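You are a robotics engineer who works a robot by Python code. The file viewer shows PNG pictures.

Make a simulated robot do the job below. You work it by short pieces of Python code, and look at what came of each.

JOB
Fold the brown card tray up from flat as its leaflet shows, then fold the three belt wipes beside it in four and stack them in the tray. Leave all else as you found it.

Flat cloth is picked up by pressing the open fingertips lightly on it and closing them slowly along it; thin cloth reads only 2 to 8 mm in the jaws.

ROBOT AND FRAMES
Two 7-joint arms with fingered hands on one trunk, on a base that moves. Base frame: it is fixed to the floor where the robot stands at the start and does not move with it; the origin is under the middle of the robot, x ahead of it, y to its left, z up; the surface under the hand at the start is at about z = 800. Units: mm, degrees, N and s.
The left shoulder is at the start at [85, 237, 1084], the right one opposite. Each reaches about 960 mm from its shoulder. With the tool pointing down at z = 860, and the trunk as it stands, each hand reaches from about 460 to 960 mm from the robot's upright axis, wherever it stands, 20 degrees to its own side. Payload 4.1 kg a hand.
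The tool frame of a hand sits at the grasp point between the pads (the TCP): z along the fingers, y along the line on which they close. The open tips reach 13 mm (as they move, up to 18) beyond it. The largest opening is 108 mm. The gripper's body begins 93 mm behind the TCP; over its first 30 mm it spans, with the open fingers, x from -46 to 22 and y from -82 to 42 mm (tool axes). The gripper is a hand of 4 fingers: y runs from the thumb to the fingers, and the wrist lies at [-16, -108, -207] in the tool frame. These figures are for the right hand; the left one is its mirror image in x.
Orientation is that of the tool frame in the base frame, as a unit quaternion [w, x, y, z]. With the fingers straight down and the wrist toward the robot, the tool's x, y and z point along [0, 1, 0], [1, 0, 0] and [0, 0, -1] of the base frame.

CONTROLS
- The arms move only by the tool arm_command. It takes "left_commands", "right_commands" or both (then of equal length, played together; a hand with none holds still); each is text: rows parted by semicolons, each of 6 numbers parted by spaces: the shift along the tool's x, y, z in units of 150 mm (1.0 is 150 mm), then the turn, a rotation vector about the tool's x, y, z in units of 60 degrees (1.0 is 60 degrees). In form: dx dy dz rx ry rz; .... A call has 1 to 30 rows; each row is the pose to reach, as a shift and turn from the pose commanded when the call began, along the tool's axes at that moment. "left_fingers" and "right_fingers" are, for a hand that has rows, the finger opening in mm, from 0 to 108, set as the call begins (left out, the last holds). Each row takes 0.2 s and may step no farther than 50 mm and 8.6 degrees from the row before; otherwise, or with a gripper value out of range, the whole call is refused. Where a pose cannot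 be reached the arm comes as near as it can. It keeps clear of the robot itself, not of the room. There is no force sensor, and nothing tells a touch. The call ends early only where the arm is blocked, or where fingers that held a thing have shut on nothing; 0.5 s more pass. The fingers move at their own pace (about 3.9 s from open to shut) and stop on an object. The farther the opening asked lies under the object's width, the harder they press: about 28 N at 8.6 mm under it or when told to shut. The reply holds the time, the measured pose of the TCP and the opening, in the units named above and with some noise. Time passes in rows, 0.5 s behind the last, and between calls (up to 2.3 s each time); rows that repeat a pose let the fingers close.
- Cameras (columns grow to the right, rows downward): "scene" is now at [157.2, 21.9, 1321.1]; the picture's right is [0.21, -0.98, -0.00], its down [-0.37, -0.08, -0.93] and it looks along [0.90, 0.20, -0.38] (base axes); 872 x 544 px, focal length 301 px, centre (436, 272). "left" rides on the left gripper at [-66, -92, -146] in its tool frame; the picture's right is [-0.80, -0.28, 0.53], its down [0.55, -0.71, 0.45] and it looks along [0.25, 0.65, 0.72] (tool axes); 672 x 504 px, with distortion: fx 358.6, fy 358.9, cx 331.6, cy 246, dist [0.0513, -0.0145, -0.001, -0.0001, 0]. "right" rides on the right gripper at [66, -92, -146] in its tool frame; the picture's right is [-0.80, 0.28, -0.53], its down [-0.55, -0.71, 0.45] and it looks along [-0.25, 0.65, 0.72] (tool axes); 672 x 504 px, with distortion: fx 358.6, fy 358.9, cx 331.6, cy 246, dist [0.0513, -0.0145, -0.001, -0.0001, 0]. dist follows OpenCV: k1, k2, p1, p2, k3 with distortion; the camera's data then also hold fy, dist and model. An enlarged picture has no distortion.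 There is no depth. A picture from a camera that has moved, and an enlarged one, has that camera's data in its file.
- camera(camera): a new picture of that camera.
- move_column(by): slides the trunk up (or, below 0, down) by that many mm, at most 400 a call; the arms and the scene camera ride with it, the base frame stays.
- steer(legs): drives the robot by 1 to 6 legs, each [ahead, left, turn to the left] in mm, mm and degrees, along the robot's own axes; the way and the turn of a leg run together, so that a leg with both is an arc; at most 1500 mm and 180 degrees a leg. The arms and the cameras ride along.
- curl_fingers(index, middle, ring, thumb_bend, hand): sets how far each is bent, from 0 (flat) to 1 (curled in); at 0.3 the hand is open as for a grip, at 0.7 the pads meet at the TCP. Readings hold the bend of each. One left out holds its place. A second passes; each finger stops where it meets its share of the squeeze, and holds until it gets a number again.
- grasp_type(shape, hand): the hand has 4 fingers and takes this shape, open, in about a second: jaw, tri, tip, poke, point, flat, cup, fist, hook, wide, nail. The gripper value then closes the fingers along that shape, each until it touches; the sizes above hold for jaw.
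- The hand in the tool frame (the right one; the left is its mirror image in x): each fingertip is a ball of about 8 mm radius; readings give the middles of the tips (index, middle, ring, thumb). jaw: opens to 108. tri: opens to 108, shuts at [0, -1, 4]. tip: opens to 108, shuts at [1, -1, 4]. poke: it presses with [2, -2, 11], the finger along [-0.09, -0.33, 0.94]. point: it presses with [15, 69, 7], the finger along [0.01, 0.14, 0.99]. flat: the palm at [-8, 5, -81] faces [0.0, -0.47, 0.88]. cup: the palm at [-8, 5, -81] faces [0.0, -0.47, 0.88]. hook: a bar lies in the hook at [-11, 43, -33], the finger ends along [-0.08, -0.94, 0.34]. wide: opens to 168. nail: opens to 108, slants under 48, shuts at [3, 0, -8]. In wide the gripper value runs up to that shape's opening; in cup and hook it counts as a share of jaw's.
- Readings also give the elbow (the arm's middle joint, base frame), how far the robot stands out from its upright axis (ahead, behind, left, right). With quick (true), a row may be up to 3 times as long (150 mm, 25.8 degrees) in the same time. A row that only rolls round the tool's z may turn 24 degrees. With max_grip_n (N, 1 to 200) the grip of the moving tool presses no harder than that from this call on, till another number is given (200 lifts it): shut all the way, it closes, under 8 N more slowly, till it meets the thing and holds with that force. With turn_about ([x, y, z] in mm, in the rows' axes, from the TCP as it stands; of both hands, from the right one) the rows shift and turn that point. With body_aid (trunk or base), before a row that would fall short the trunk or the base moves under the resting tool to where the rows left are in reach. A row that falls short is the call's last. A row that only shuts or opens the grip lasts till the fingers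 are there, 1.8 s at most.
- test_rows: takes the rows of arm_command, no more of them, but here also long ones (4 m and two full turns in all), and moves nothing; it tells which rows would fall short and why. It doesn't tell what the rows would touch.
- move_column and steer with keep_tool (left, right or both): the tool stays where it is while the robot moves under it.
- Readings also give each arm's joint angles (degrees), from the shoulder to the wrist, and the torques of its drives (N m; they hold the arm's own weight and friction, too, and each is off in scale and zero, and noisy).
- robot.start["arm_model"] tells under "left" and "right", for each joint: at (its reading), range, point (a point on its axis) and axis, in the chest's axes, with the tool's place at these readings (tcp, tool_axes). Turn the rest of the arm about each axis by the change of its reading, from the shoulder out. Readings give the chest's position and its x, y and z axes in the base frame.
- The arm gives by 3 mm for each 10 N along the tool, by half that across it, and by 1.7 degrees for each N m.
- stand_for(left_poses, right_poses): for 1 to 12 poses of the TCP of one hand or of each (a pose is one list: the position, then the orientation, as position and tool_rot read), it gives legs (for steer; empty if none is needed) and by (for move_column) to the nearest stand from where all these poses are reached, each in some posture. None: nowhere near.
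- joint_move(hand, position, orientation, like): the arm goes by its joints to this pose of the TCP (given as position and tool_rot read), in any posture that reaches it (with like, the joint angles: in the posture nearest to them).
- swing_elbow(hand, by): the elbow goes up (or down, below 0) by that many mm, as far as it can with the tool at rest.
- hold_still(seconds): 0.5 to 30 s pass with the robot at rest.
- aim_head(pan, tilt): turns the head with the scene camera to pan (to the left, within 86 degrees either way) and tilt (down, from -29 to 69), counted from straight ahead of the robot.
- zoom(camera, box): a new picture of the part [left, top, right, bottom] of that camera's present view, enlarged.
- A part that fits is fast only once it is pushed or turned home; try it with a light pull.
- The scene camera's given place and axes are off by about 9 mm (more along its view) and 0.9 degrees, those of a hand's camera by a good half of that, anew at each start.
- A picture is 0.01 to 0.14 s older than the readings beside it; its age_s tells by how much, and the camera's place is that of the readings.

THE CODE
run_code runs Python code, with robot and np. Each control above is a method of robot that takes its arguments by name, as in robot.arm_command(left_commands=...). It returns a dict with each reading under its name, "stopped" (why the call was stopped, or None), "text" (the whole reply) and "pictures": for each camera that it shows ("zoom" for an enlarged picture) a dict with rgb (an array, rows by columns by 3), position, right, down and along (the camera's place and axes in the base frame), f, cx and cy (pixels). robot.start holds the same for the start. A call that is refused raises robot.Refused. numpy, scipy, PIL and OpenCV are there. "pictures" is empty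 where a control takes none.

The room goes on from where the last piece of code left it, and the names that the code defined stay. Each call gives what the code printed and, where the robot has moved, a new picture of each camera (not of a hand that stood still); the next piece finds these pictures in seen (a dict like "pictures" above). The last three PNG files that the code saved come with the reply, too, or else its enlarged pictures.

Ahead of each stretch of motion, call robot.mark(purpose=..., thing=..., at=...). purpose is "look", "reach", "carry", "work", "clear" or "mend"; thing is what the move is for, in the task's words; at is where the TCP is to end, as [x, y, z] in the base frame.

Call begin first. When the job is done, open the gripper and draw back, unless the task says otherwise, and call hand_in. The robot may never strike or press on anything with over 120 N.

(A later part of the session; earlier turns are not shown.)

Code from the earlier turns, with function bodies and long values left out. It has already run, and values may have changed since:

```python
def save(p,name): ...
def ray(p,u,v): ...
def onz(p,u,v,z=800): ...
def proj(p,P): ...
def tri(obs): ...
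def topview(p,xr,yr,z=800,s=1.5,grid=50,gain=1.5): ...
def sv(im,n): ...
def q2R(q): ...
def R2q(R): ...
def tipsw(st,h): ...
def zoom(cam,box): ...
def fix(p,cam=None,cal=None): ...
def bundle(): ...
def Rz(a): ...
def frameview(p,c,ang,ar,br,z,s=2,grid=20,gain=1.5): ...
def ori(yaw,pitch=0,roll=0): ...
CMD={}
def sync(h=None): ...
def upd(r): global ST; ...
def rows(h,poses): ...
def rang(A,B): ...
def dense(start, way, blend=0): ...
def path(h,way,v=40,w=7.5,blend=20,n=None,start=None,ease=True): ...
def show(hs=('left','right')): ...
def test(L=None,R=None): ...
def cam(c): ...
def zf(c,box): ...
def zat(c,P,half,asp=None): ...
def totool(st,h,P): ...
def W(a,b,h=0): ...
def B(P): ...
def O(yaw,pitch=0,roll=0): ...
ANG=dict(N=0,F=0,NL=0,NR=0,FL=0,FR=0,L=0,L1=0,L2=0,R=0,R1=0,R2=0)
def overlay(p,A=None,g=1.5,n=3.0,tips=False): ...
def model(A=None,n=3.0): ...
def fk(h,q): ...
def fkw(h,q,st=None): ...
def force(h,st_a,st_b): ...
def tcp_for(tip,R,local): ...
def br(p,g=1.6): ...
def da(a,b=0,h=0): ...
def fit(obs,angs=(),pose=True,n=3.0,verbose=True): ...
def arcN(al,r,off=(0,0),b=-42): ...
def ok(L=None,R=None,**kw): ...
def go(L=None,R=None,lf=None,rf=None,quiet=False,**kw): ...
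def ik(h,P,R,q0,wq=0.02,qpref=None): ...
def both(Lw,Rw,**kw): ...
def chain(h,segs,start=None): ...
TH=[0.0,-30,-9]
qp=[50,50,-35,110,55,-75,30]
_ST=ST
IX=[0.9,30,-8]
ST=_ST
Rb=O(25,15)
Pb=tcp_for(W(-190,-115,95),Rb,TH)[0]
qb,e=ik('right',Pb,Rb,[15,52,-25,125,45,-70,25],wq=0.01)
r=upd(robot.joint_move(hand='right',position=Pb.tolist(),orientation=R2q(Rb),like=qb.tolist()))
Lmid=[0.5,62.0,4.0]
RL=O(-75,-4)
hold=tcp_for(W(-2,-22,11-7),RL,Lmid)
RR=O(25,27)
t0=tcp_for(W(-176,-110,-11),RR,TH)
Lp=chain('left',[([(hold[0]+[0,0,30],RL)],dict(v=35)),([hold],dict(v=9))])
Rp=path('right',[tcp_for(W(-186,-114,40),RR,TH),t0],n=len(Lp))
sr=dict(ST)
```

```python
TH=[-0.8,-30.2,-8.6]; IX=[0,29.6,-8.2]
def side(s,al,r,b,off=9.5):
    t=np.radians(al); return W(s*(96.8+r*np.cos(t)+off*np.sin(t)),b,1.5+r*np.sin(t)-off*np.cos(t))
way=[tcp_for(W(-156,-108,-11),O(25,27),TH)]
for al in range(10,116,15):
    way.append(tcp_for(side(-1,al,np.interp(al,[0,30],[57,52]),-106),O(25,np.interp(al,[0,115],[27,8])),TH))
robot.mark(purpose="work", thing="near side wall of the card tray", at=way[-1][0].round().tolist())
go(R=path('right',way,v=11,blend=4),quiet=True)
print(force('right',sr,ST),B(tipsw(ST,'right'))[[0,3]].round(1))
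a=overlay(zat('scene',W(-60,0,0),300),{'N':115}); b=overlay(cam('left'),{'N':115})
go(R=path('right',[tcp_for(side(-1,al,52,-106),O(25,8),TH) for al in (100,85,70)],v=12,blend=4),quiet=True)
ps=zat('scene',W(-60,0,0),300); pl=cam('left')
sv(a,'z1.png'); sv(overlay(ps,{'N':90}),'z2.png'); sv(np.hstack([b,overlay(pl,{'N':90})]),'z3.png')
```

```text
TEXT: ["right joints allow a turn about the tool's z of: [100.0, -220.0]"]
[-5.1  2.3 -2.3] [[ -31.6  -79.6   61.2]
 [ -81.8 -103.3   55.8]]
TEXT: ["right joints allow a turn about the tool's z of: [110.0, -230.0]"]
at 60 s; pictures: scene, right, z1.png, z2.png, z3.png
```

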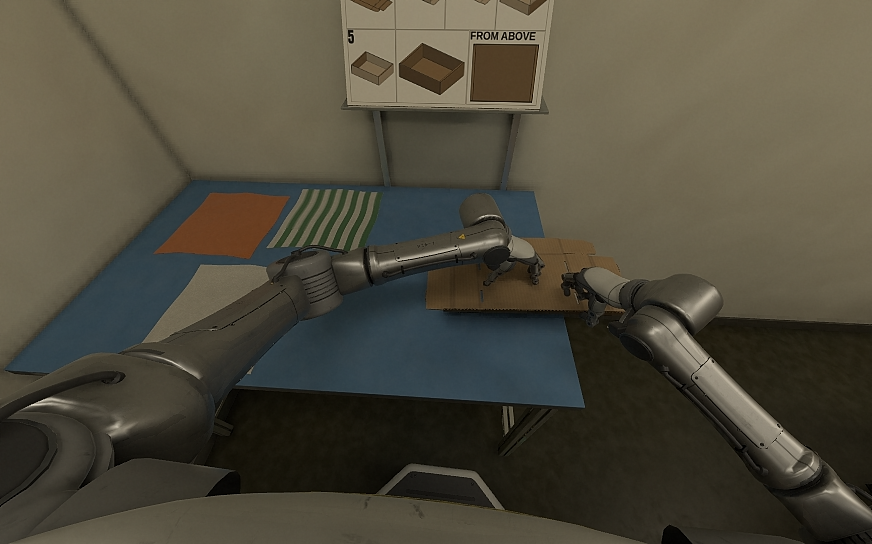

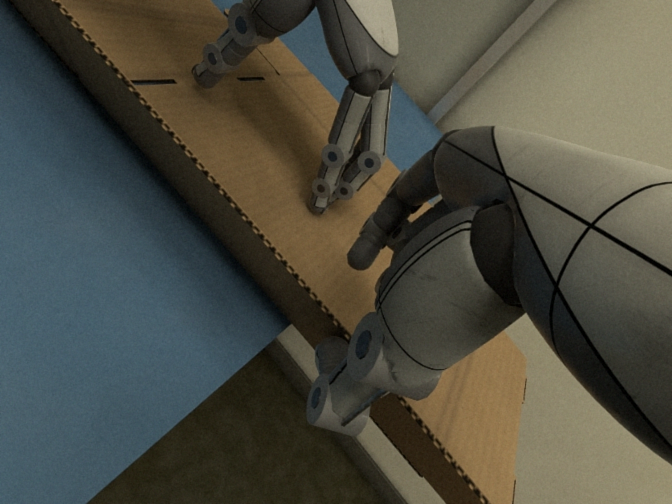

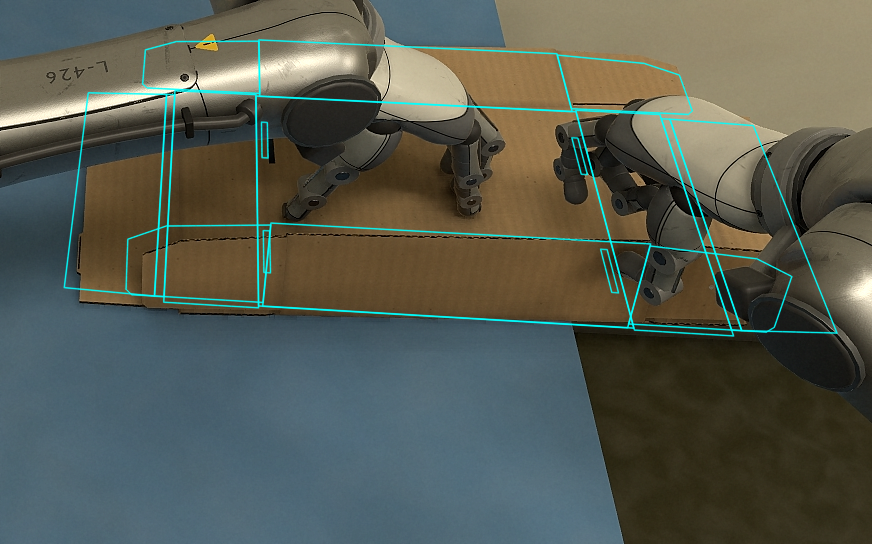

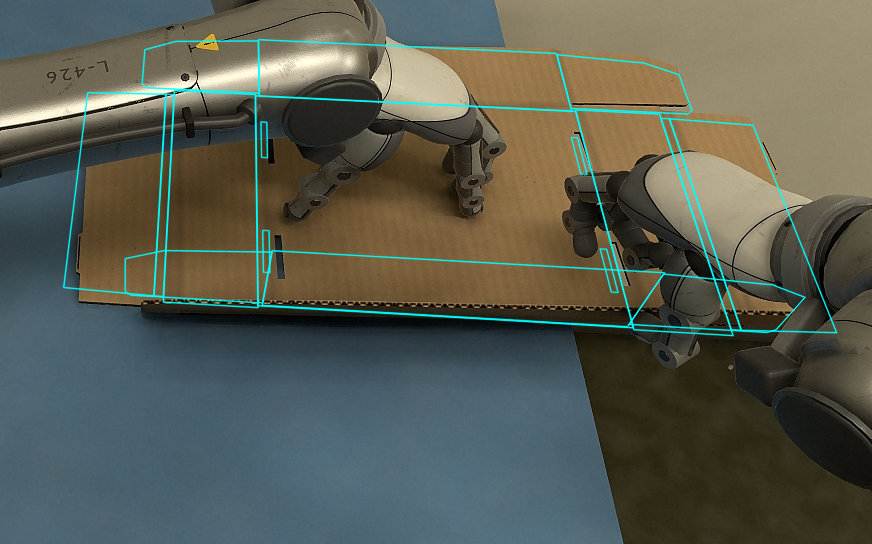

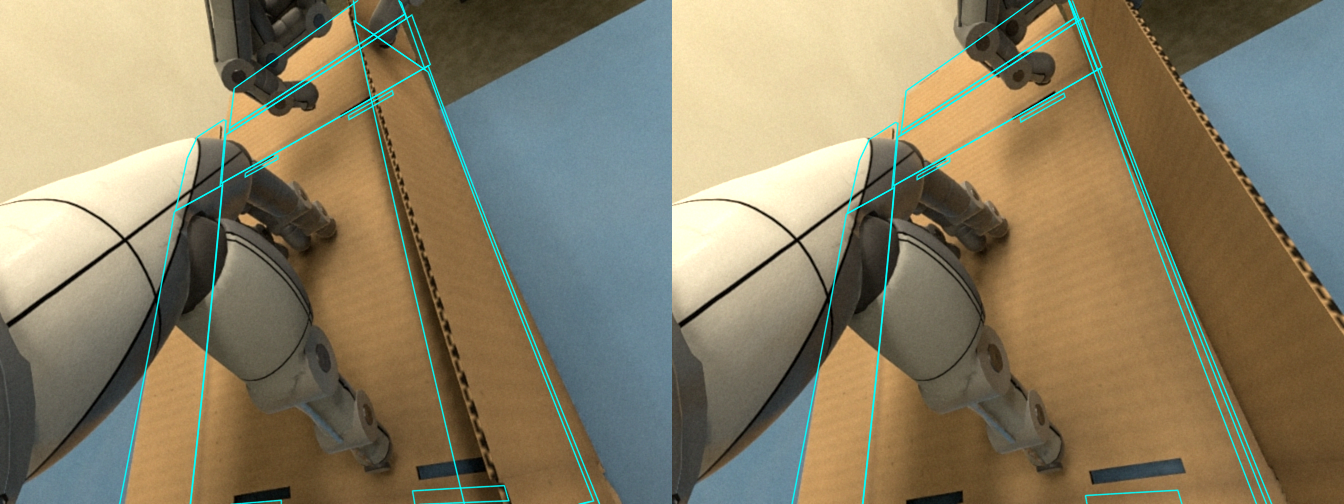

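```python
pr=cam('right'); ANG['N']=62
fit([(ps,'slotL-1','c',279.5,257),(ps,'L2',2,79,301),(pr,'slotL1','c',252,78),(pl,'slotL-1','c',1137-672,472),(pl,'slotR-1','c',1038-672,104),(ps,'F',2,560,52),(ps,'FR',3,681,68),(ps,'N',1,275,301,1.5),(pr,'NL',2,33,6,1.5)][:8],['N'])
sv(overlay(ps,tips=True),'z2.png'); sv(np.hstack([overlay(pl),overlay(pr,tips=True)]),'z3.png')
T=B(tipsw(ST,'right')); print(T.round(1))
t=np.radians(ANG['N']); print('thumb off wall', -( (T[3][0]+96.8)*np.sin(t)+(T[3][2]-1.5)*np.cos(t)))
sv(br(zat('right',tipsw(ST,'right')[3],50),2.2),'z1.png')
```

```text
BL [ 709.9 -281.4] 11.47 {'N': np.float64(65.5)} res mm [-0.5  0.4 -1.5 -0.9  0.   2.4 -0.1  0.  -0.4 -1.4 -1.2 -0.4 -0.3  1.8
  9.1 -0. ]
[[ -71.4  -71.1   55.7]
 [-103.   -95.6   93.6]
 [-101.7 -113.5  101.3]
 [-125.2  -94.8   47.9]]
thumb off wall 6.565433829318835
at 60 s; pictures: z2.png, z3.png, z1.png
```

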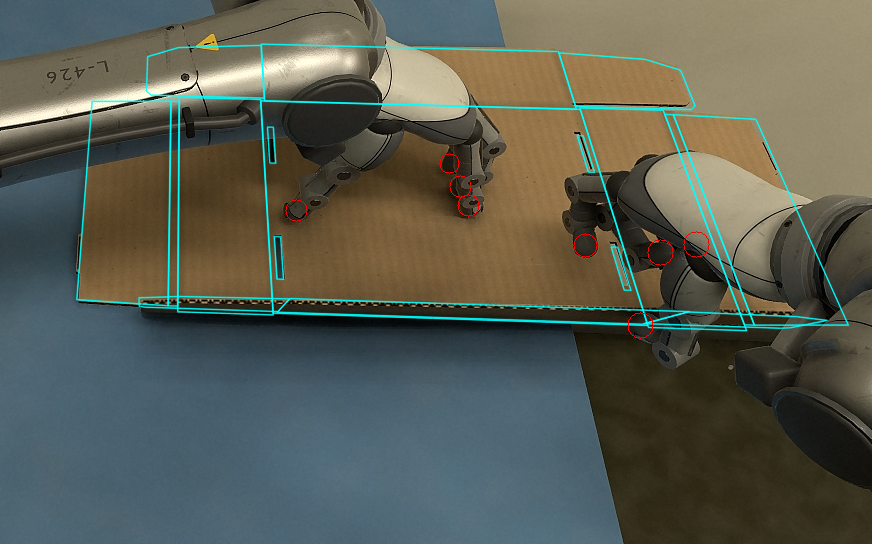

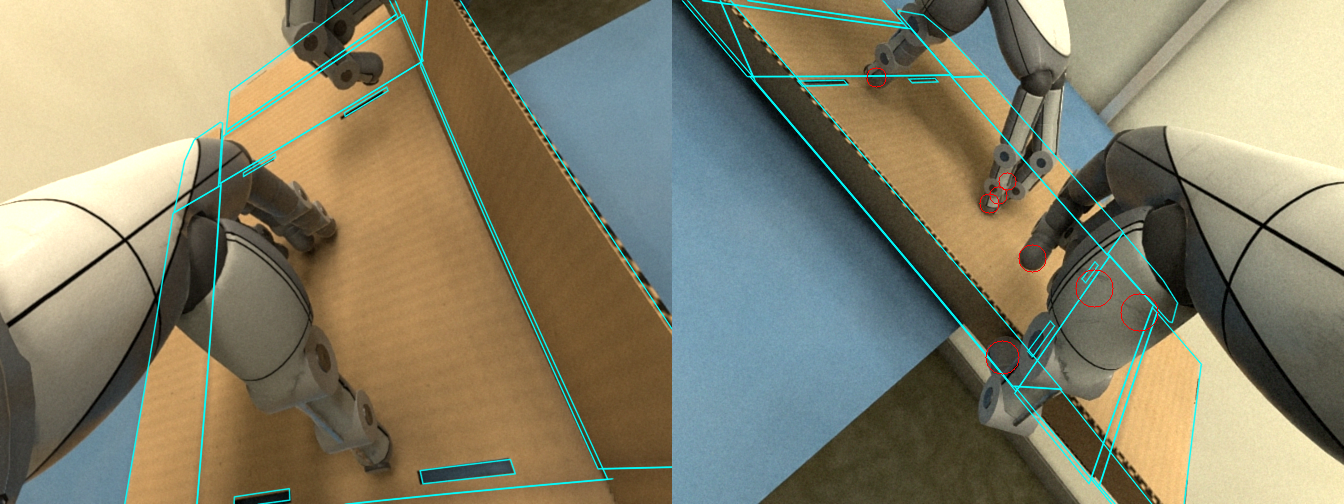

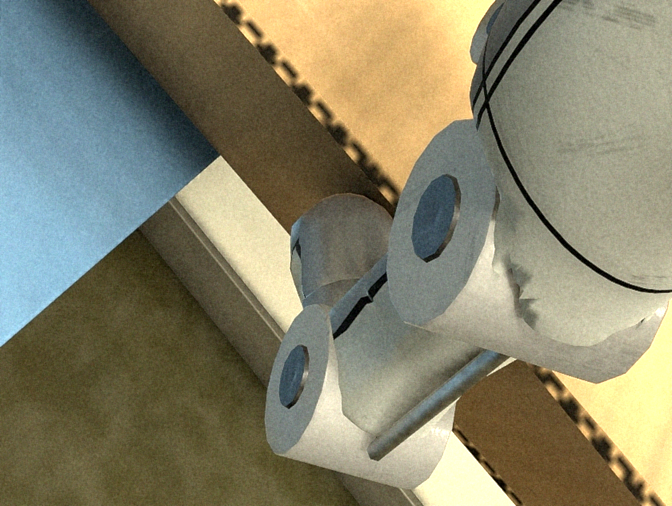

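```python
Lt=CMD['left'][0]+CMD['left'][1]@np.array(Lmid)
RL=O(-88,-4)
Lp=path('left',[tcp_for(Lt+[0,0,-1],RL,Lmid)],n=4)
way=[tcp_for(side(-1,al,50,-98,8.5),O(22,np.interp(al,[70,170],[8,4])),TH) for al in (85,100,115,130,145,158,168)]
robot.mark(purpose="work", thing="near side wall of the card tray", at=way[-1][0].round().tolist())
go(Lp,path('right',way,v=12,blend=4),quiet=True)
print(force('right',sr,ST),B(tipsw(ST,'right'))[[0,3]].round(1))
a=overlay(zat('scene',W(-60,0,0),300),{'N':165}); b=overlay(cam('left'),{'N':165})
go(R=path('right',[tcp_for(side(-1,al,51,-100),O(22,6),TH) for al in (150,130,110,90,72)],v=18,blend=4),quiet=True)
ps=zat('scene',W(-60,0,0),300); pl=cam('left')
sv(a,'z1.png'); sv(overlay(ps,{'N':90}),'z2.png'); sv(np.hstack([b,overlay(pl,{'N':90})]),'z3.png')
```

```text
TEXT: ["left joints allow a turn about the tool's z of: [50.0, -110.0]", "right joints allow a turn about the tool's z of: [100.0, -210.0]"]
[-19.7  -0.3  15.1] [[ -0.2 -72.7  36.2]
 [-63.2 -99.9  34.3]]
TEXT: ["right joints allow a turn about the tool's z of: [100.0, -230.0]"]
at 64 s; pictures: scene, right, left, z1.png, z2.png, z3.png
```

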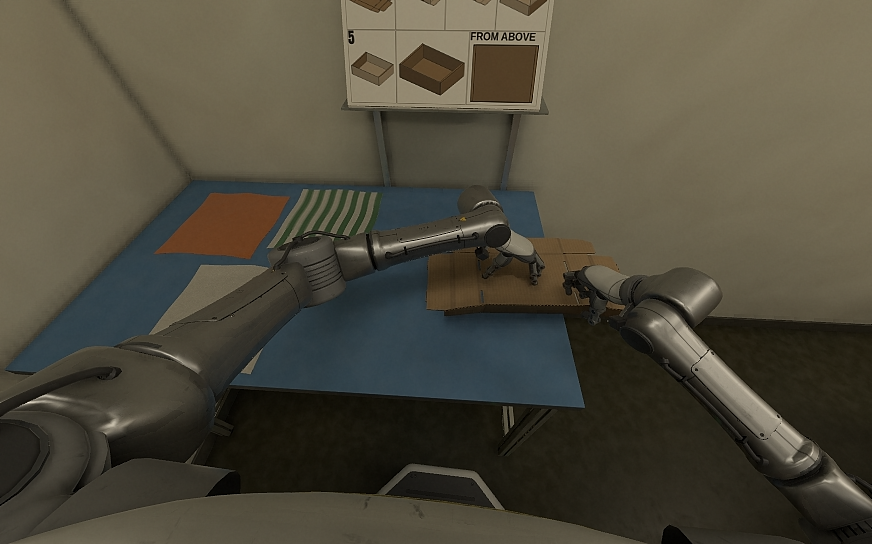

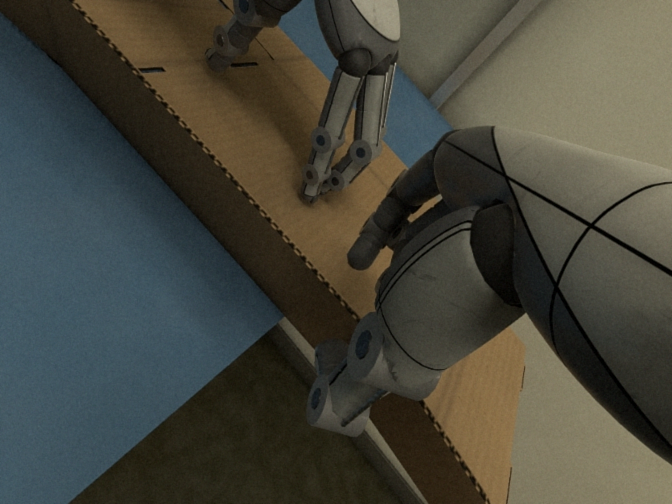

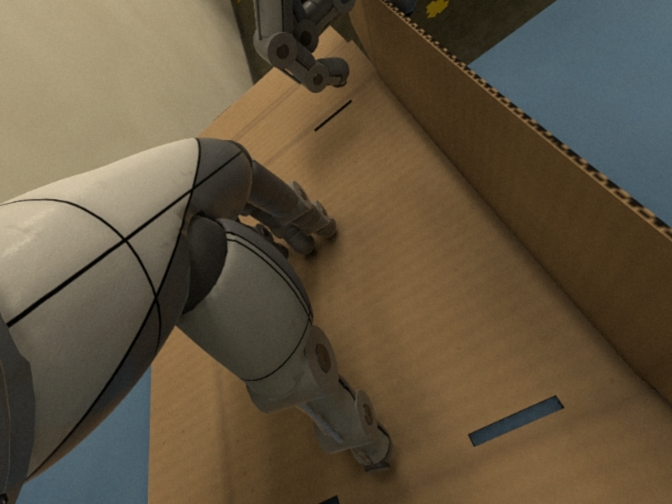

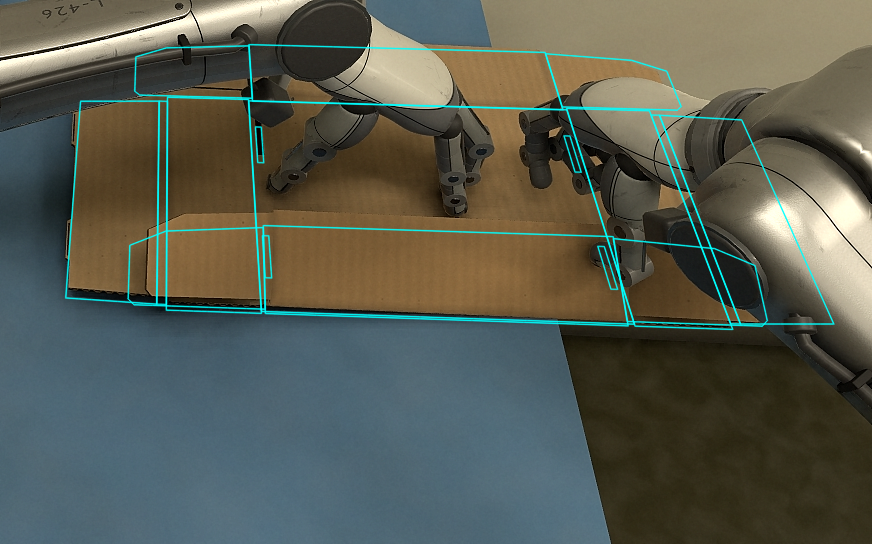

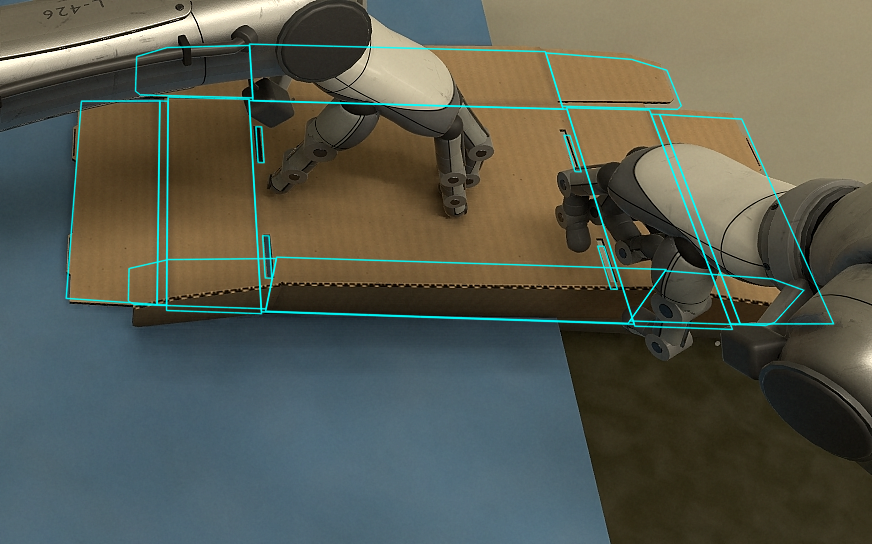

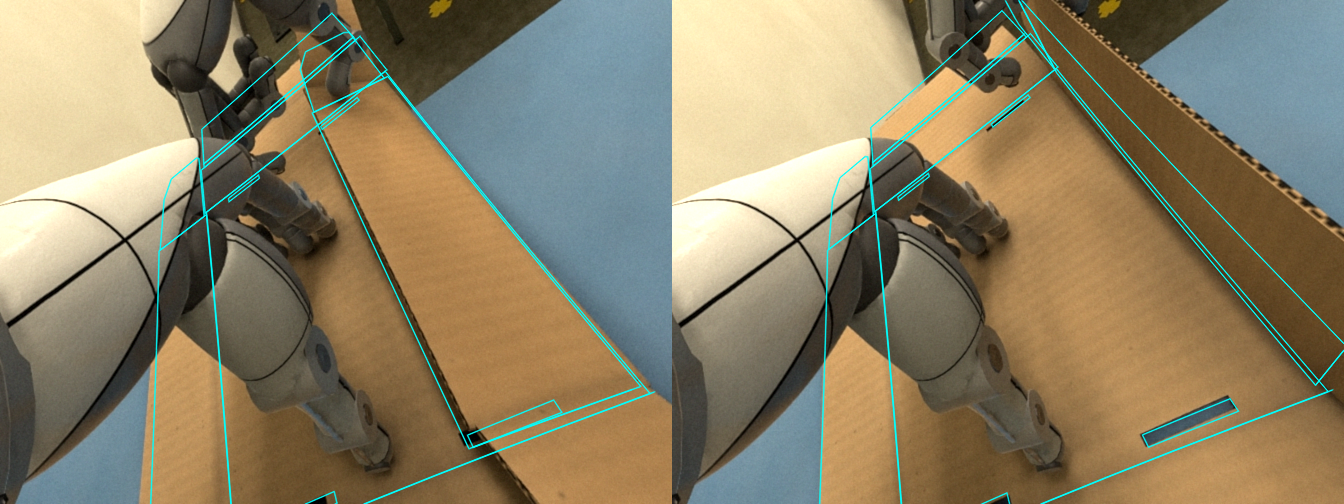

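```python
pr=cam('right'); ANG['N']=75; ANG['NL']=-10; ANG['NR']=-10
pa=zat('scene',W(-100,150,30),110); pb=zat('scene',W(-100,-150,30),110)
sv(br(pa),'z1.png'); sv(br(pb),'z2.png'); sv(np.hstack([br(zat('right',tipsw(ST,'right')[3],50),2.2),br(pr)]),'z3.png')
print(force('right',sr,ST)); show()
```

```text
Traceback (most recent call last):
  File "code46", line 4, in <module>
    sv(br(pa),'z1.png'); sv(br(pb),'z2.png'); sv(np.hstack([br(zat('right',tipsw(ST,'right')[3],50),2.2),br(pr)]),'z3.png')
                                                 ~~~~~~~~~^^^^^^^^^^^^^^^^^^^^^^^^^^^^^^^^^^^^^^^^^^^^^^^^^^^^^^^
ValueError: all the input array dimensions except for the concatenation axis must match exactly, but along dimension 0, the array at index 0 has size 506 and the array at index 1 has size 504
at 64 s; pictures: z1.png, z2.png
```

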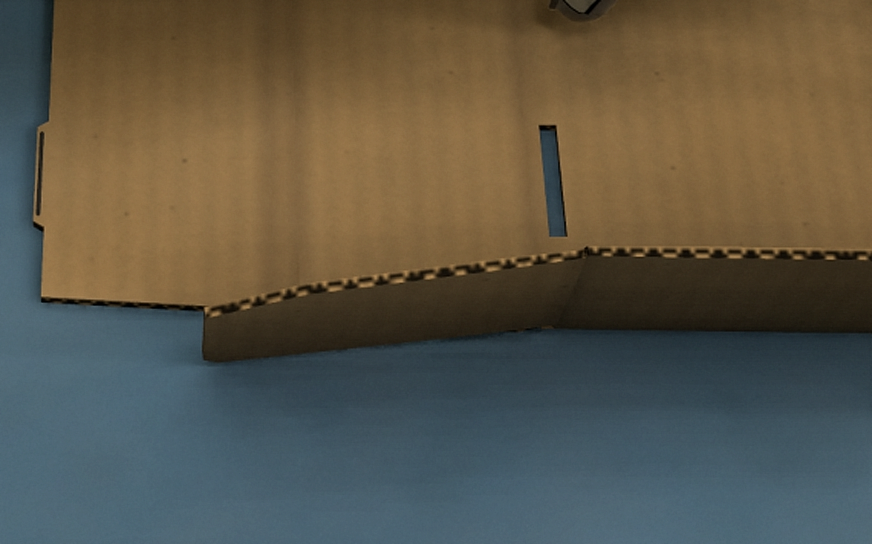

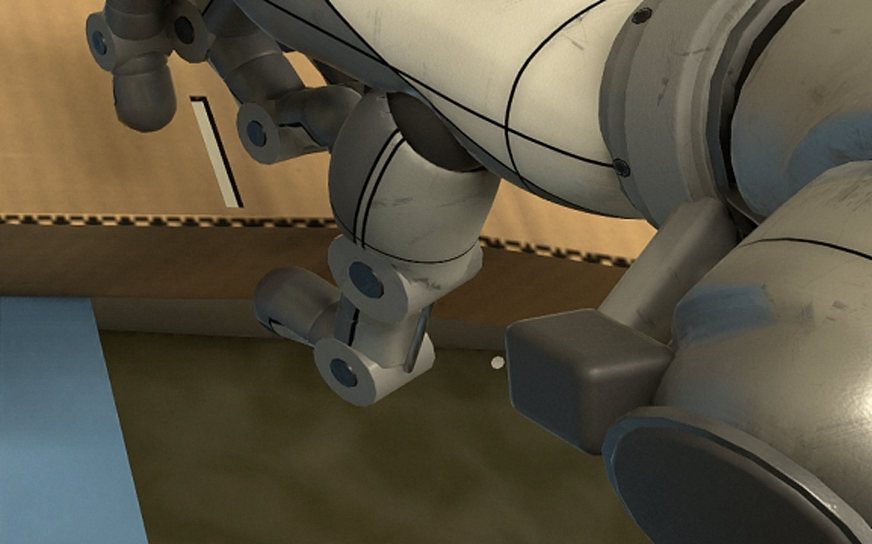

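```python
def hs(*ims):
    H=max(i.shape[0] for i in ims); return np.hstack([np.pad(i,((0,H-i.shape[0]),(0,0),(0,0))) for i in ims])
fit([(pa,'slotL-1','c',553,181),(pa,'L2',2,41,297),(pb,'slotR-1','c',217,152),(pl,'slotL-1','c',517,421),(pl,'slotR-1','c',333,115),(pa,'N',1,587,251,1.5),(pa,'NL',3,206,313,1.5),(pa,'NL',2,298,290,1.5)],['N','NL'])
sv(overlay(pa,n=1.5),'z1.png'); sv(overlay(pb,n=1.5,tips=True),'z2.png'); sv(hs(overlay(pl,n=1.5),overlay(pr,n=1.5)),'z3.png')
T=B(tipsw(ST,'right')); print(T.round(1)); print(B(tipsw(ST,'left')).round(1))
t=np.radians(ANG['N']); print('thumb off wall', -( (T[3][0]+96.8)*np.sin(t)+(T[3][2]-1.5)*np.cos(t)))
print(force('right',sr,ST)); show()
```

```text
BL [ 712.5 -280.7] 12.72 {'N': np.float64(74.7), 'NL': np.float64(-7.1)} res mm [-0.2  0.2 -0.6  0.4 -0.1  0.5 -1.1 -0.  -0.4 -0.1 -0.3  0.1 -0.6  0.1
  2.  -0.2]
[[ -70.9  -75.6   53.7]
 [-102.2  -98.6   92.9]
 [-101.2 -116.5  100.7]
 [-125.4  -97.1   47.9]]
[[-12.  -16.6  10.9]
 [  5.6 -15.7  10.8]
 [ 25.1 -16.1  14.3]
 [  1.  106.9  18.5]]
thumb off wall 15.33729194395997
[-2.2  1.4 -0.5]
left pos [ 698.  -237.4  817.5] err [ 1.  -0.8  6.2] aerr 1.7 gap 105.1 q [59.9, 14.9, -62.2, 81.2, 68.1, -60.1, -16.4] elb [452.0, 114.0, 1035.0]
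   tips [[-8.2, 62.2, 4.0], [9.4, 61.5, 4.2], [28.9, 62.0, 0.8], [6.4, -61.4, 1.6]] tq [17.15, 2.35, 3.52, 2.58, -0.12, -0.78, 0.0]
right pos [ 636.1 -385.8  842.5] err [0.1 0.1 0.8] aerr 0.2 gap 43.9 q [7.1, 47.4, -22.3, 129.0, 33.9, -66.4, 21.5] elb [279.0, -677.0, 946.0]
   tips [[0.0, 29.6, -8.2], [-10.3, -3.5, -51.1], [-27.3, -8.1, -59.5], [-0.8, -29.3, -8.5]] tq [9.4, 10.06, 8.18, 4.64, -1.96, 0.52, 0.27]
at 64 s; pictures: z1.png, z2.png, z3.png
```

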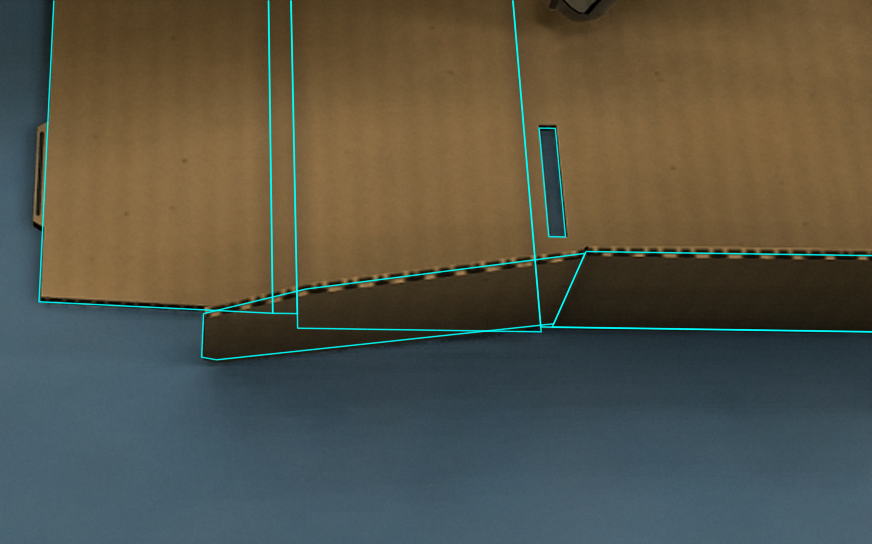

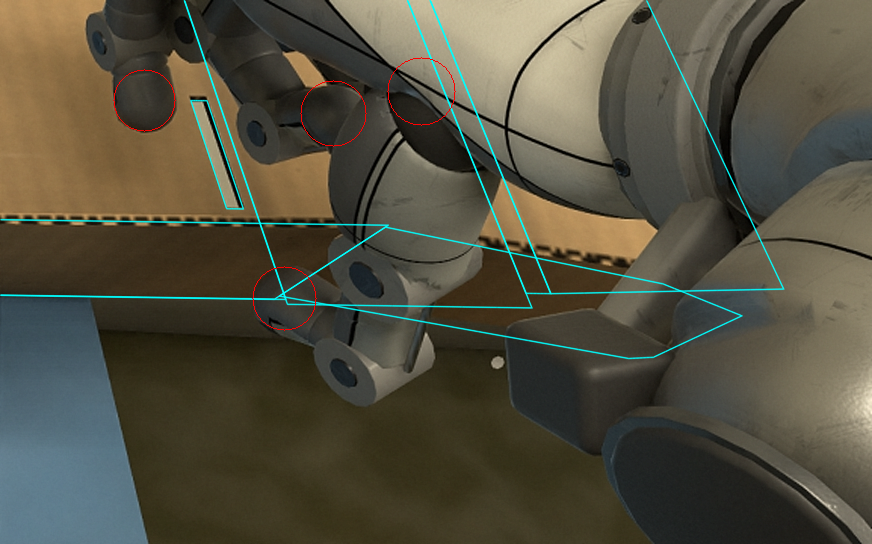

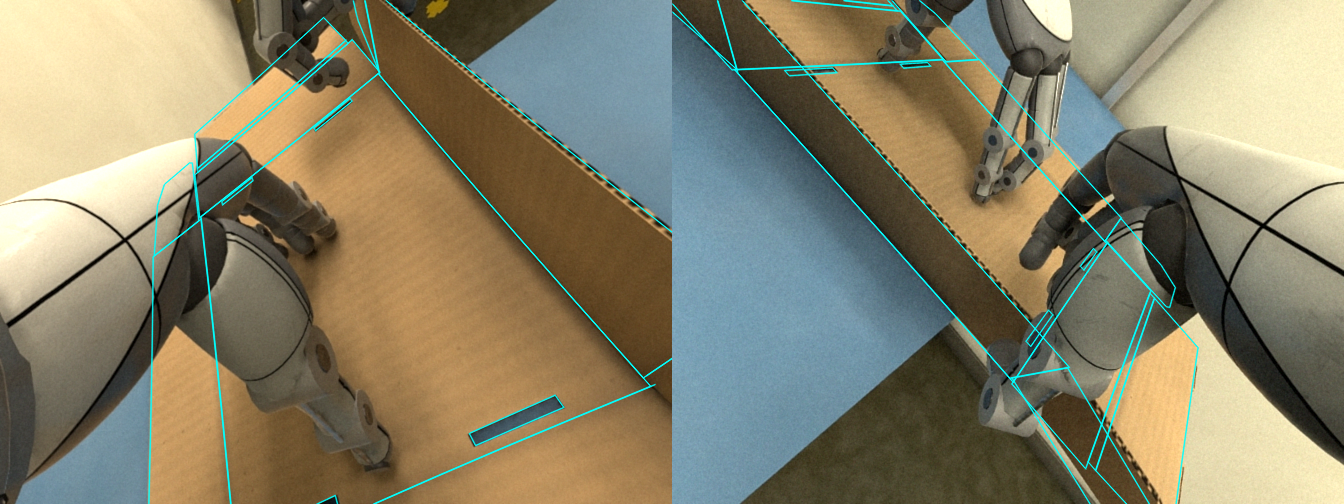

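```python
ANG['NR']=-3
RR=O(0,-27); t0=tcp_for(W(178,-107,-11),RR,IX)
robot.mark(purpose="reach", thing="far side wall of the card tray", at=t0[0].round().tolist())
Rp=chain('right',[([(CMD['right'][0]+da(-3,0,42),CMD['right'][1]),tcp_for(W(60,-112,85),O(10,-12),IX),tcp_for(W(180,-110,35),RR,IX),t0],dict(v=32,blend=18))])
go(R=Rp); sr=dict(ST)
print(B(tipsw(ST,'right')).round(1))
sv(hs(overlay(cam('left'),tips=True),overlay(cam('right'),tips=True)),'z1.png')
```

```text
TEXT: ["right joints allow a turn about the tool's z of: [30.0, 0.0]"]
right pos [ 882.7 -351.3  794.6] err [ 2.4  1.2 -0.5] aerr 0.2 gap 44.2 q [63.2, 22.3, -40.8, 34.0, 52.3, -74.5, 11.6] elb [544.0, -419.0, 1079.0]
   tips [[0.0, 29.6, -8.2], [-10.3, -3.5, -51.1], [-27.3, -8.1, -59.5], [-0.8, -29.3, -8.5]] tq [26.26, 8.48, 5.26, 3.67, -1.78, 0.14, 0.24]
[[ 180.6 -106.3  -11.6]
 [ 170.7 -116.6   41.7]
 [ 170.4 -133.6   51.3]
 [ 128.3 -107.2   15.5]]
at 67 s; pictures: scene, right, z1.png
```

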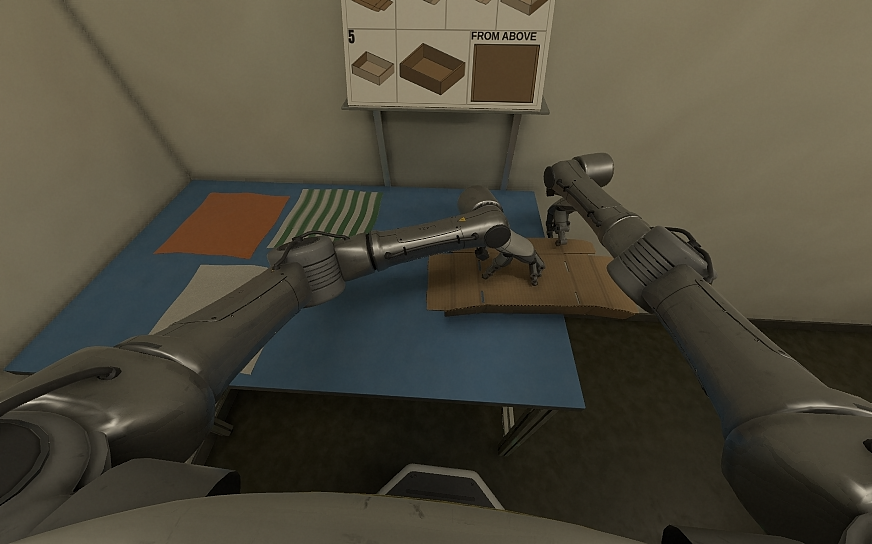

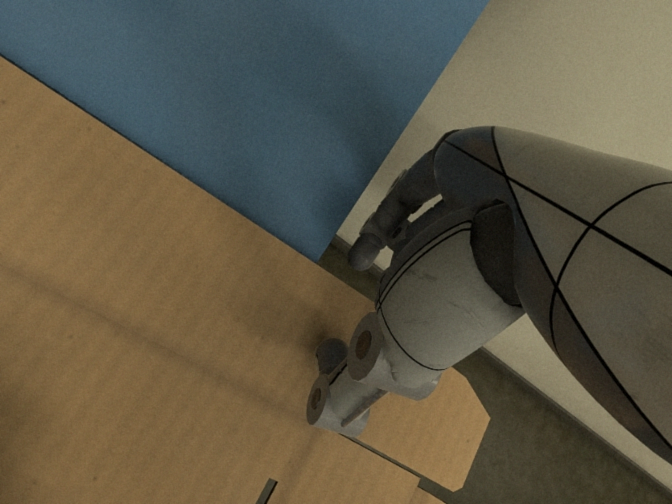

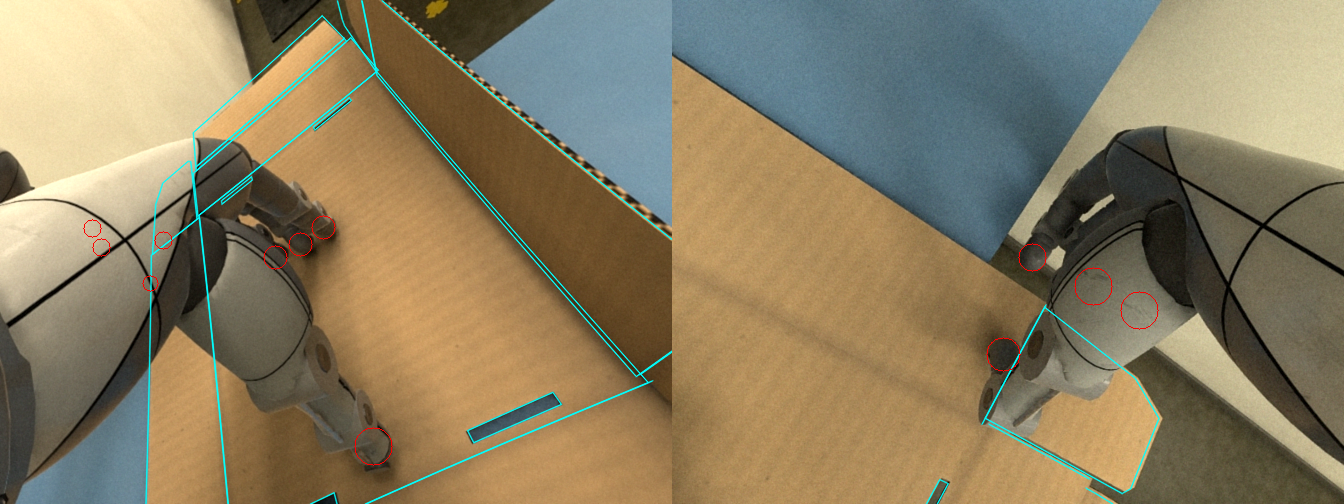

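```python
way=[tcp_for(W(153,-107,-11),O(0,-27),IX)]
for al in (10,25,40,55,70,85,100,115,130,145,162):
    way.append(tcp_for(side(1,al,np.interp(al,[0,30,100,160],[55,52,52,49]),np.interp(al,[0,60],[-106,-95]),8.5),O(0,np.interp(al,[0,130],[-27,-4])),IX))
robot.mark(purpose="work", thing="far side wall of the card tray", at=way[-1][0].round().tolist())
go(R=path('right',way,v=12,blend=4),quiet=True)
print(force('right',sr,ST),B(tipsw(ST,'right'))[[0,3]].round(1))
a=overlay(zat('scene',W(60,0,0),300),{'F':150}); b=overlay(cam('right'),{'F':150})
go(R=path('right',[tcp_for(side(1,al,52,-98),O(0,-4),IX) for al in (145,125,105,85,65)],v=18,blend=4),quiet=True)
ps=zat('scene',W(0,0,0),300); pl=cam('left'); pr=cam('right')
sv(a,'z1.png'); sv(overlay(ps,{'F':75}),'z2.png'); sv(hs(b,overlay(pr,{'F':75})),'z3.png')
```

```text
TEXT: ["right joints allow a turn about the tool's z of: [70.0, -200.0]"]
[14.7 -2.8 23. ] [[ 61.1 -94.   40.9]
 [ -0.2 -94.5  42.7]]
TEXT: ["right joints allow a turn about the tool's z of: [120.0, -90.0]"]
at 73 s; pictures: scene, right, z1.png, z2.png, z3.png
```

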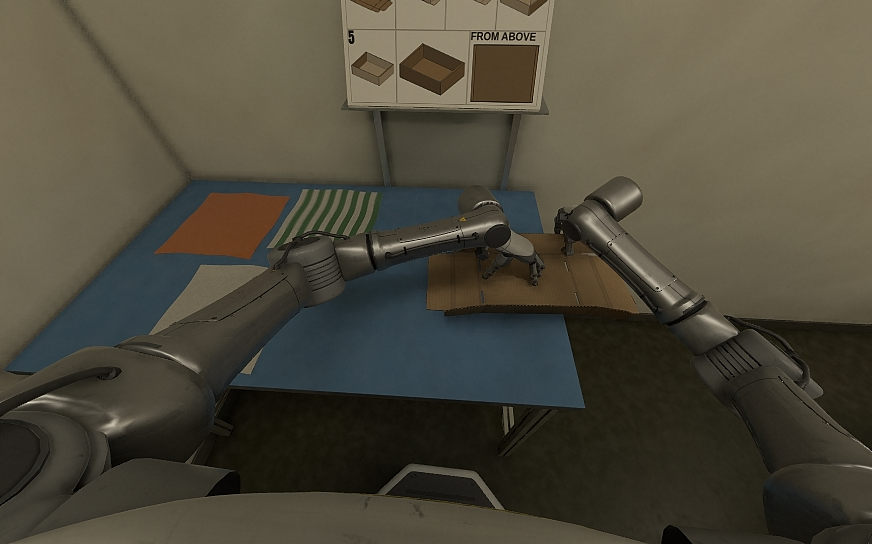

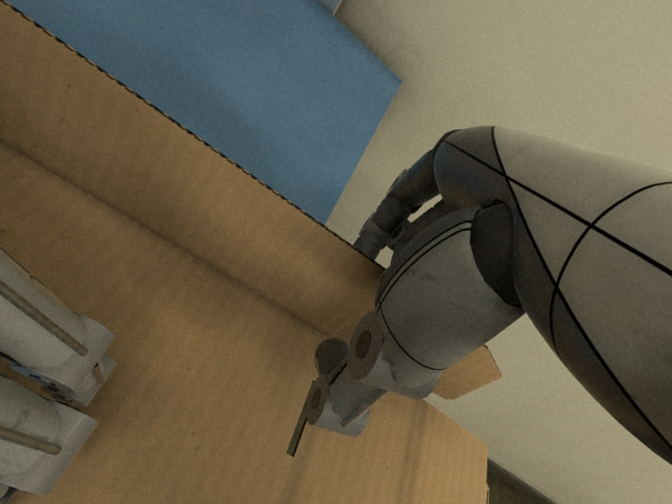

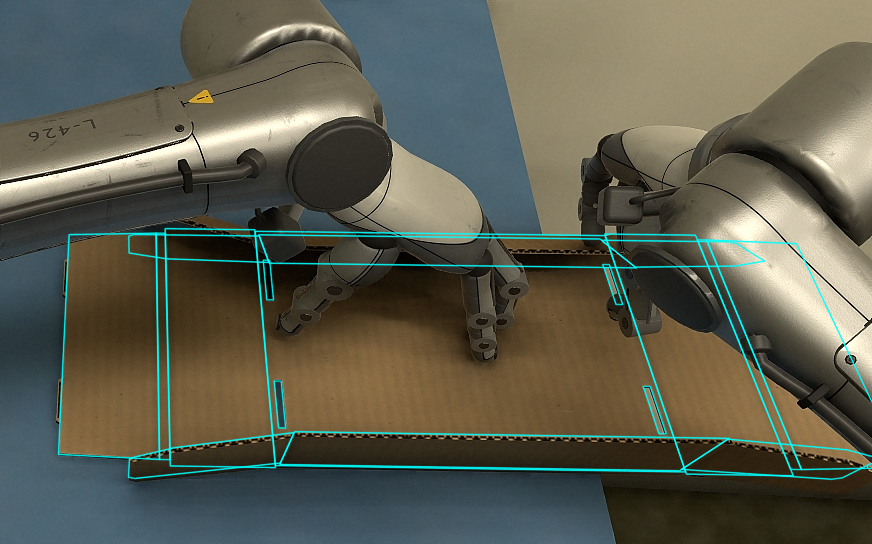

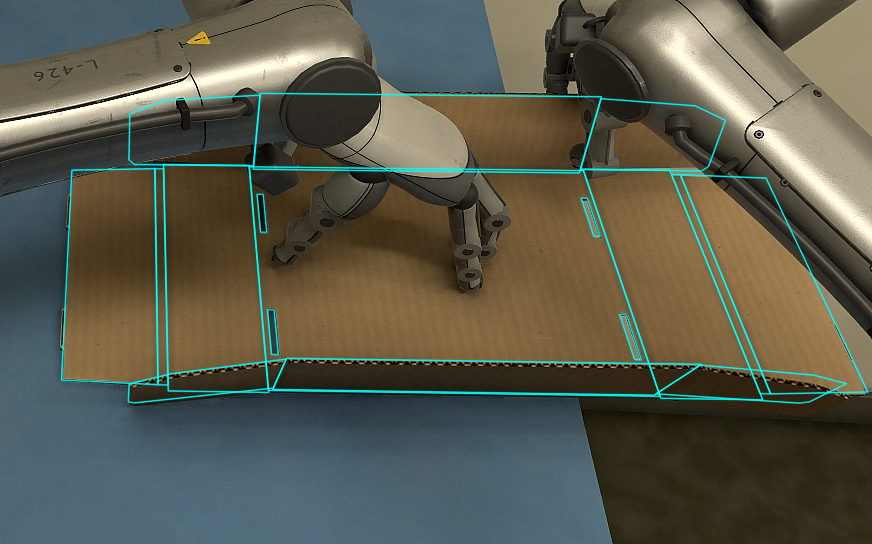

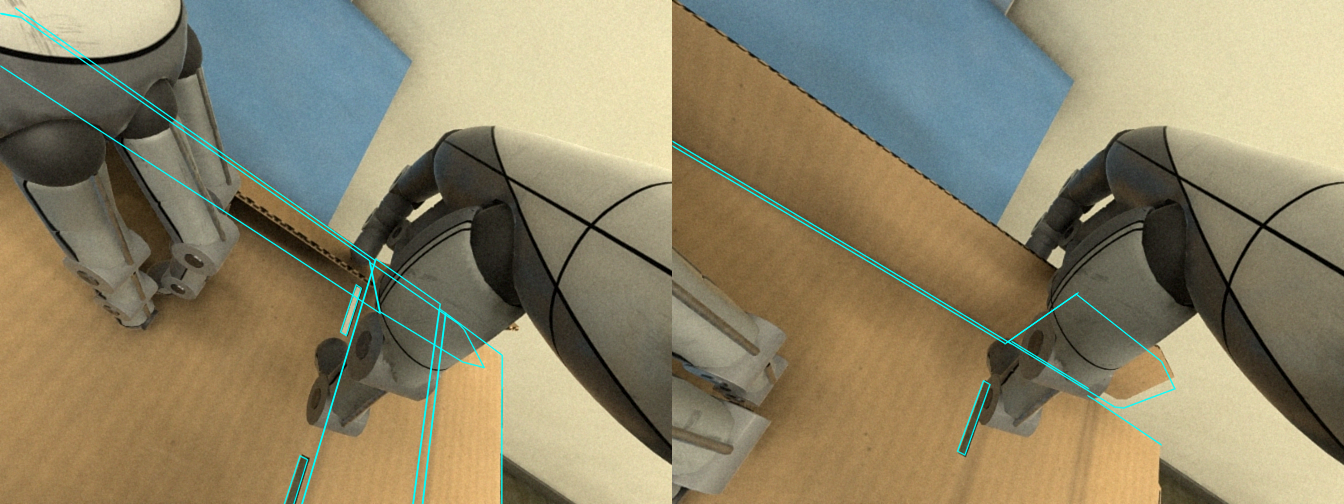

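```python
ANG['F']=73; ANG['FR']=-8; ANG['FL']=-8; ANG['NR']=-8
pb=zat('scene',W(-60,-160,30),130); sv(br(pb),'z1.png')
def raypt_h(p,u,v,k,key):
    best=min(np.arange(40,110,0.25),key=lambda al: (lambda m: abs(np.cross(np.r_[np.diff(proj(p,[m[1]*0.8+m[2]*0.2,m[1]*0.3+m[2]*0.7]),axis=0)[0],0],np.r_[np.array([u,v])-proj(p,m[1]*0.8+m[2]*0.2)[0],0])[2]))(model({key:al},1.5)[key]))
    return best
print(raypt_h(pr,200,140,0,'F'),raypt_h(ps,500,93,0,'F'),raypt_h(ps,480,364,0,'N'))
def seg(pts):
    out=[]
    for (a,ra),(b,rb) in zip(pts[:-1],pts[1:]):
        a=np.array(a,float);b=np.array(b,float); n=max(2,int(np.linalg.norm(b-a)/4))
        for t in np.linspace(0,1,n): out.append(np.r_[a+(b-a)*t,ra+(rb-ra)*t])
    return np.array(out)
def flink(tip,mcp,slant):
    tip=np.array(tip,float);mcp=np.array(mcp,float); s=np.radians(slant)
    dip=tip+19*np.array([0,np.sin(s),-np.cos(s)])
    d=dip-mcp; D=min(np.linalg.norm(d),72.4); e=d/np.linalg.norm(d); x=(D*D+45**2-27.5**2)/(2*D)
    n=np.cross(e,[1,0,0]); n/=np.linalg.norm(n); n*=np.sign(n[1])
    pip=mcp+e*x+n*np.sqrt(max(45**2-x*x,0))
    return seg([(tip,8),(dip,8.7),(pip,9.5),(mcp,12)])
BODY=np.vstack([seg([((-10,12,-96),26),((-12,-25,-115),33),((-14,-55,-138),33),((-16,-80,-170),40),((-16,-108,-207),55),((-16,-150,-262),55)]),seg([((68,-100,-155),26),((20,-90,-165),12)])])
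def hand(h,shape,gap):
    y=gap/2+8; H={}
    if shape=='jaw':
        sl=np.interp(gap,[0,40,108],[70,60,-22])
        H['index']=flink((9,y,4),(9,30,-82),sl); H['middle']=flink((-10,y,4),(-10,33,-84),np.interp(gap,[0,40,108],[70,60,-5])); H['ring']=flink((-28,y,0),(-30,31,-84),np.interp(gap,[0,40,108],[70,60,0]))
        f=gap/108; H['thumb']=seg([((-7*f,-y,2.5),9),((-5,-y+6*f-10*(1-f),-21),10),((-1,-25-20*f,-56),14),((0,-25-10*f,-80),22)])
    else:
        H['index']=flink((0,y,-8.2),(9,30,-82),68)
        H['middle']=seg([((-10,-3.5,-51),8),((-10,13,-41),8.7),((-10,40,-41),9.5),((-10,33,-84),12)]); H['ring']=seg([((-27,-8,-59),8),((-28,7,-46),8.7),((-29,34,-41),9.5),((-30,31,-84),12)])
        H['thumb']=seg([((-0.8,-y,-8.6),8.5),((-6,-y-20,-17),10),((-2,-y-11,-52),14),((0,-33,-80),22)])
    H['body']=BODY
    if h=='left': H={k:v*[-1,1,1,1] for k,v in H.items()}
    return H
def place(S,pose): return np.c_[pose[0]+S[:,:3]@pose[1].T,S[:,3]]
def polydist(S,poly):
    c=poly.mean(0); n=np.cross(poly[1]-poly[0],poly[2]-poly[1]); n/=np.linalg.norm(n)
    X=S[:,:3]; dn=(X-c)@n; inside=np.ones(len(X),bool); de=np.full(len(X),1e9)
    for a,b in zip(poly,np.roll(poly,-1,0)):
        e=b-a; t=np.clip((X-a)@e/(e@e),0,1); de=np.minimum(de,np.linalg.norm(X-a-t[:,None]*e,axis=1))
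        m=np.cross(n,e); m*=np.sign((c-a)@m); inside&=((X-a)@m>=0)
    return np.where(inside,np.abs(dn),de)-S[:,3]-1.5
def hh(Ha,pa_,Hb,pb_):
    A=place(np.vstack(list(Ha.values())),pa_);Bq=place(np.vstack(list(Hb.values())),pb_)
    return (np.linalg.norm(A[:,None,:3]-Bq[None,:,:3],axis=2)-A[:,3:4]-Bq[None,:,3]).min()
def touching(H,pose,A=None,lim=4):
    m=model(A,1.5); out={}
    for k,S in H.items():
        S=place(S,pose)
        for kk,poly in m.items():
            if kk.startswith('slot'): continue
            d=polydist(S,poly).min()
            if d<lim: out[k+'-'+kk]=round(float(d))
    return out
def ear_pose(key,al,be,R,H,finger,tipl,l=60,r=42):
    s=1 if key[0]=='F' else -1; sb=1 if key[1]=='L' else -1
    t=np.radians(al);t2=np.radians(be); u=np.array([s*np.cos(t),0,np.sin(t)]); nn=np.array([-s*np.sin(t),0,np.cos(t)]); e=np.array([0,1.,0])
    d=e*sb*np.cos(t2)+nn*np.sin(t2); n2=-e*sb*np.sin(t2)+nn*np.cos(t2)
    p0=np.array([s*96.8,sb*120,1.5])+u*r+d*l
    poly=model({key[0]:al,key:be},1.5)[key]
    for off in np.arange(45,5,-0.5):
        pose=tcp_for(W(*(p0-n2*off)),R,tipl)
        if polydist(place(H[finger],pose),poly).min()<=0: break
    return pose
HR=hand('right','nail',44); HL=hand('left','jaw',108)
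way=[]
for be in (-20,0,25,50,75,100,125,145,160):
    al=np.interp(be,[0,50,90,160],[73,82,78,70]); R=O(0,-8)
    ps_=ear_pose('FR',al,be,R,HR,'index',IX,l=np.interp(be,[0,160],[60,56]),r=np.interp(be,[0,90,160],[42,32,38])); way.append(ps_)
    print(be,B(ps_[0]+R@IX).round(),round(hh(HR,ps_,HL,CMD['left'])),touching(HR,ps_,{'F':al,'FR':be}))
```

```text
71.0 72.5 74.5
-20 [ 137. -173.   33.] 111 {'index-FR': 0}
0 [ 118. -180.   39.] 118 {'index-FR': 0}
25 [  89. -178.   43.] 120 {'index-FR': 0}
50 [  63. -165.   43.] 115 {'index-FR': 0}
75 [  50. -144.   44.] 106 {'index-FR': 0}
100 [  47. -125.   47.] 97 {'index-FR': 0}
125 [  50. -105.   51.] 79 {'index-FR': 0}
145 [ 59. -88.  53.] 63 {'index-FR': 0}
160 [ 70. -76.  52.] 50 {'index-FR': 0}
at 73 s; pictures: z1.png
```

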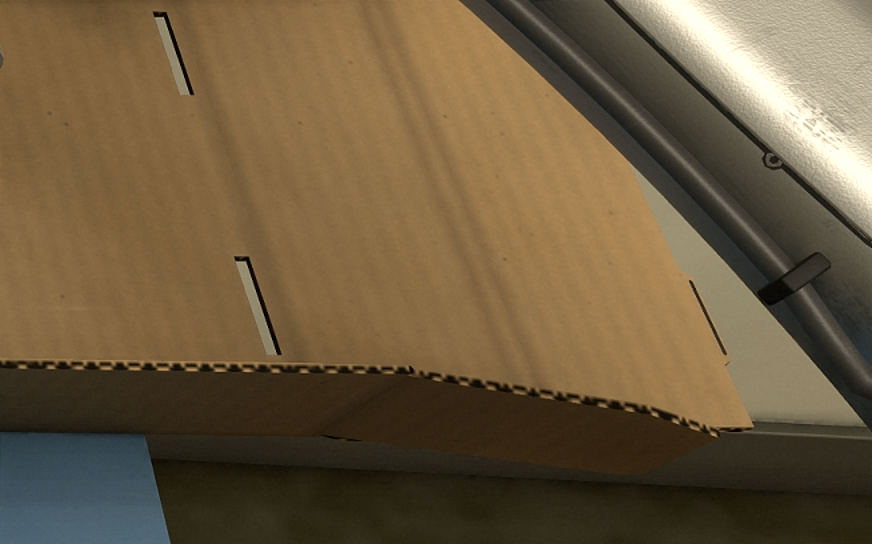

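```python
ANG['F']=72; ANG['N']=74.5
robot.mark(purpose="work", thing="far right ear of the card tray", at=way[-1][0].round().tolist())
Rp=chain('right',[([tcp_for(W(134,-120,42),O(0,-6),IX),way[0]],dict(v=28,blend=8)),(way[1:],dict(v=16,blend=6))])
go(R=Rp,quiet=True)
print(force('right',sr,ST),B(tipsw(ST,'right'))[[0,3]].round(1))
a=overlay(zat('scene',W(30,-60,30),200),{'FR':160},n=1.5); b=overlay(cam('right'),{'FR':160},n=1.5)
go(R=path('right',[way[7],way[6],way[5],way[4],way[3]],v=22,blend=6),quiet=True)
ps=zat('scene',W(30,-60,30),200); pl=cam('left'); pr=cam('right')
sv(a,'z1.png'); sv(overlay(ps,{'FR':75},n=1.5),'z2.png'); sv(hs(b,overlay(pr,{'FR':75},n=1.5)),'z3.png')
```

```text
TEXT: ["right joints allow a turn about the tool's z of: [50.0, -130.0]"]
[-2.2  0.2  1. ] [[ 68.8 -75.6  51.2]
 [ 11.2 -76.2  60.2]]
TEXT: ["right joints allow a turn about the tool's z of: [70.0, -110.0]"]
at 78 s; pictures: scene, right, z1.png, z2.png, z3.png
```

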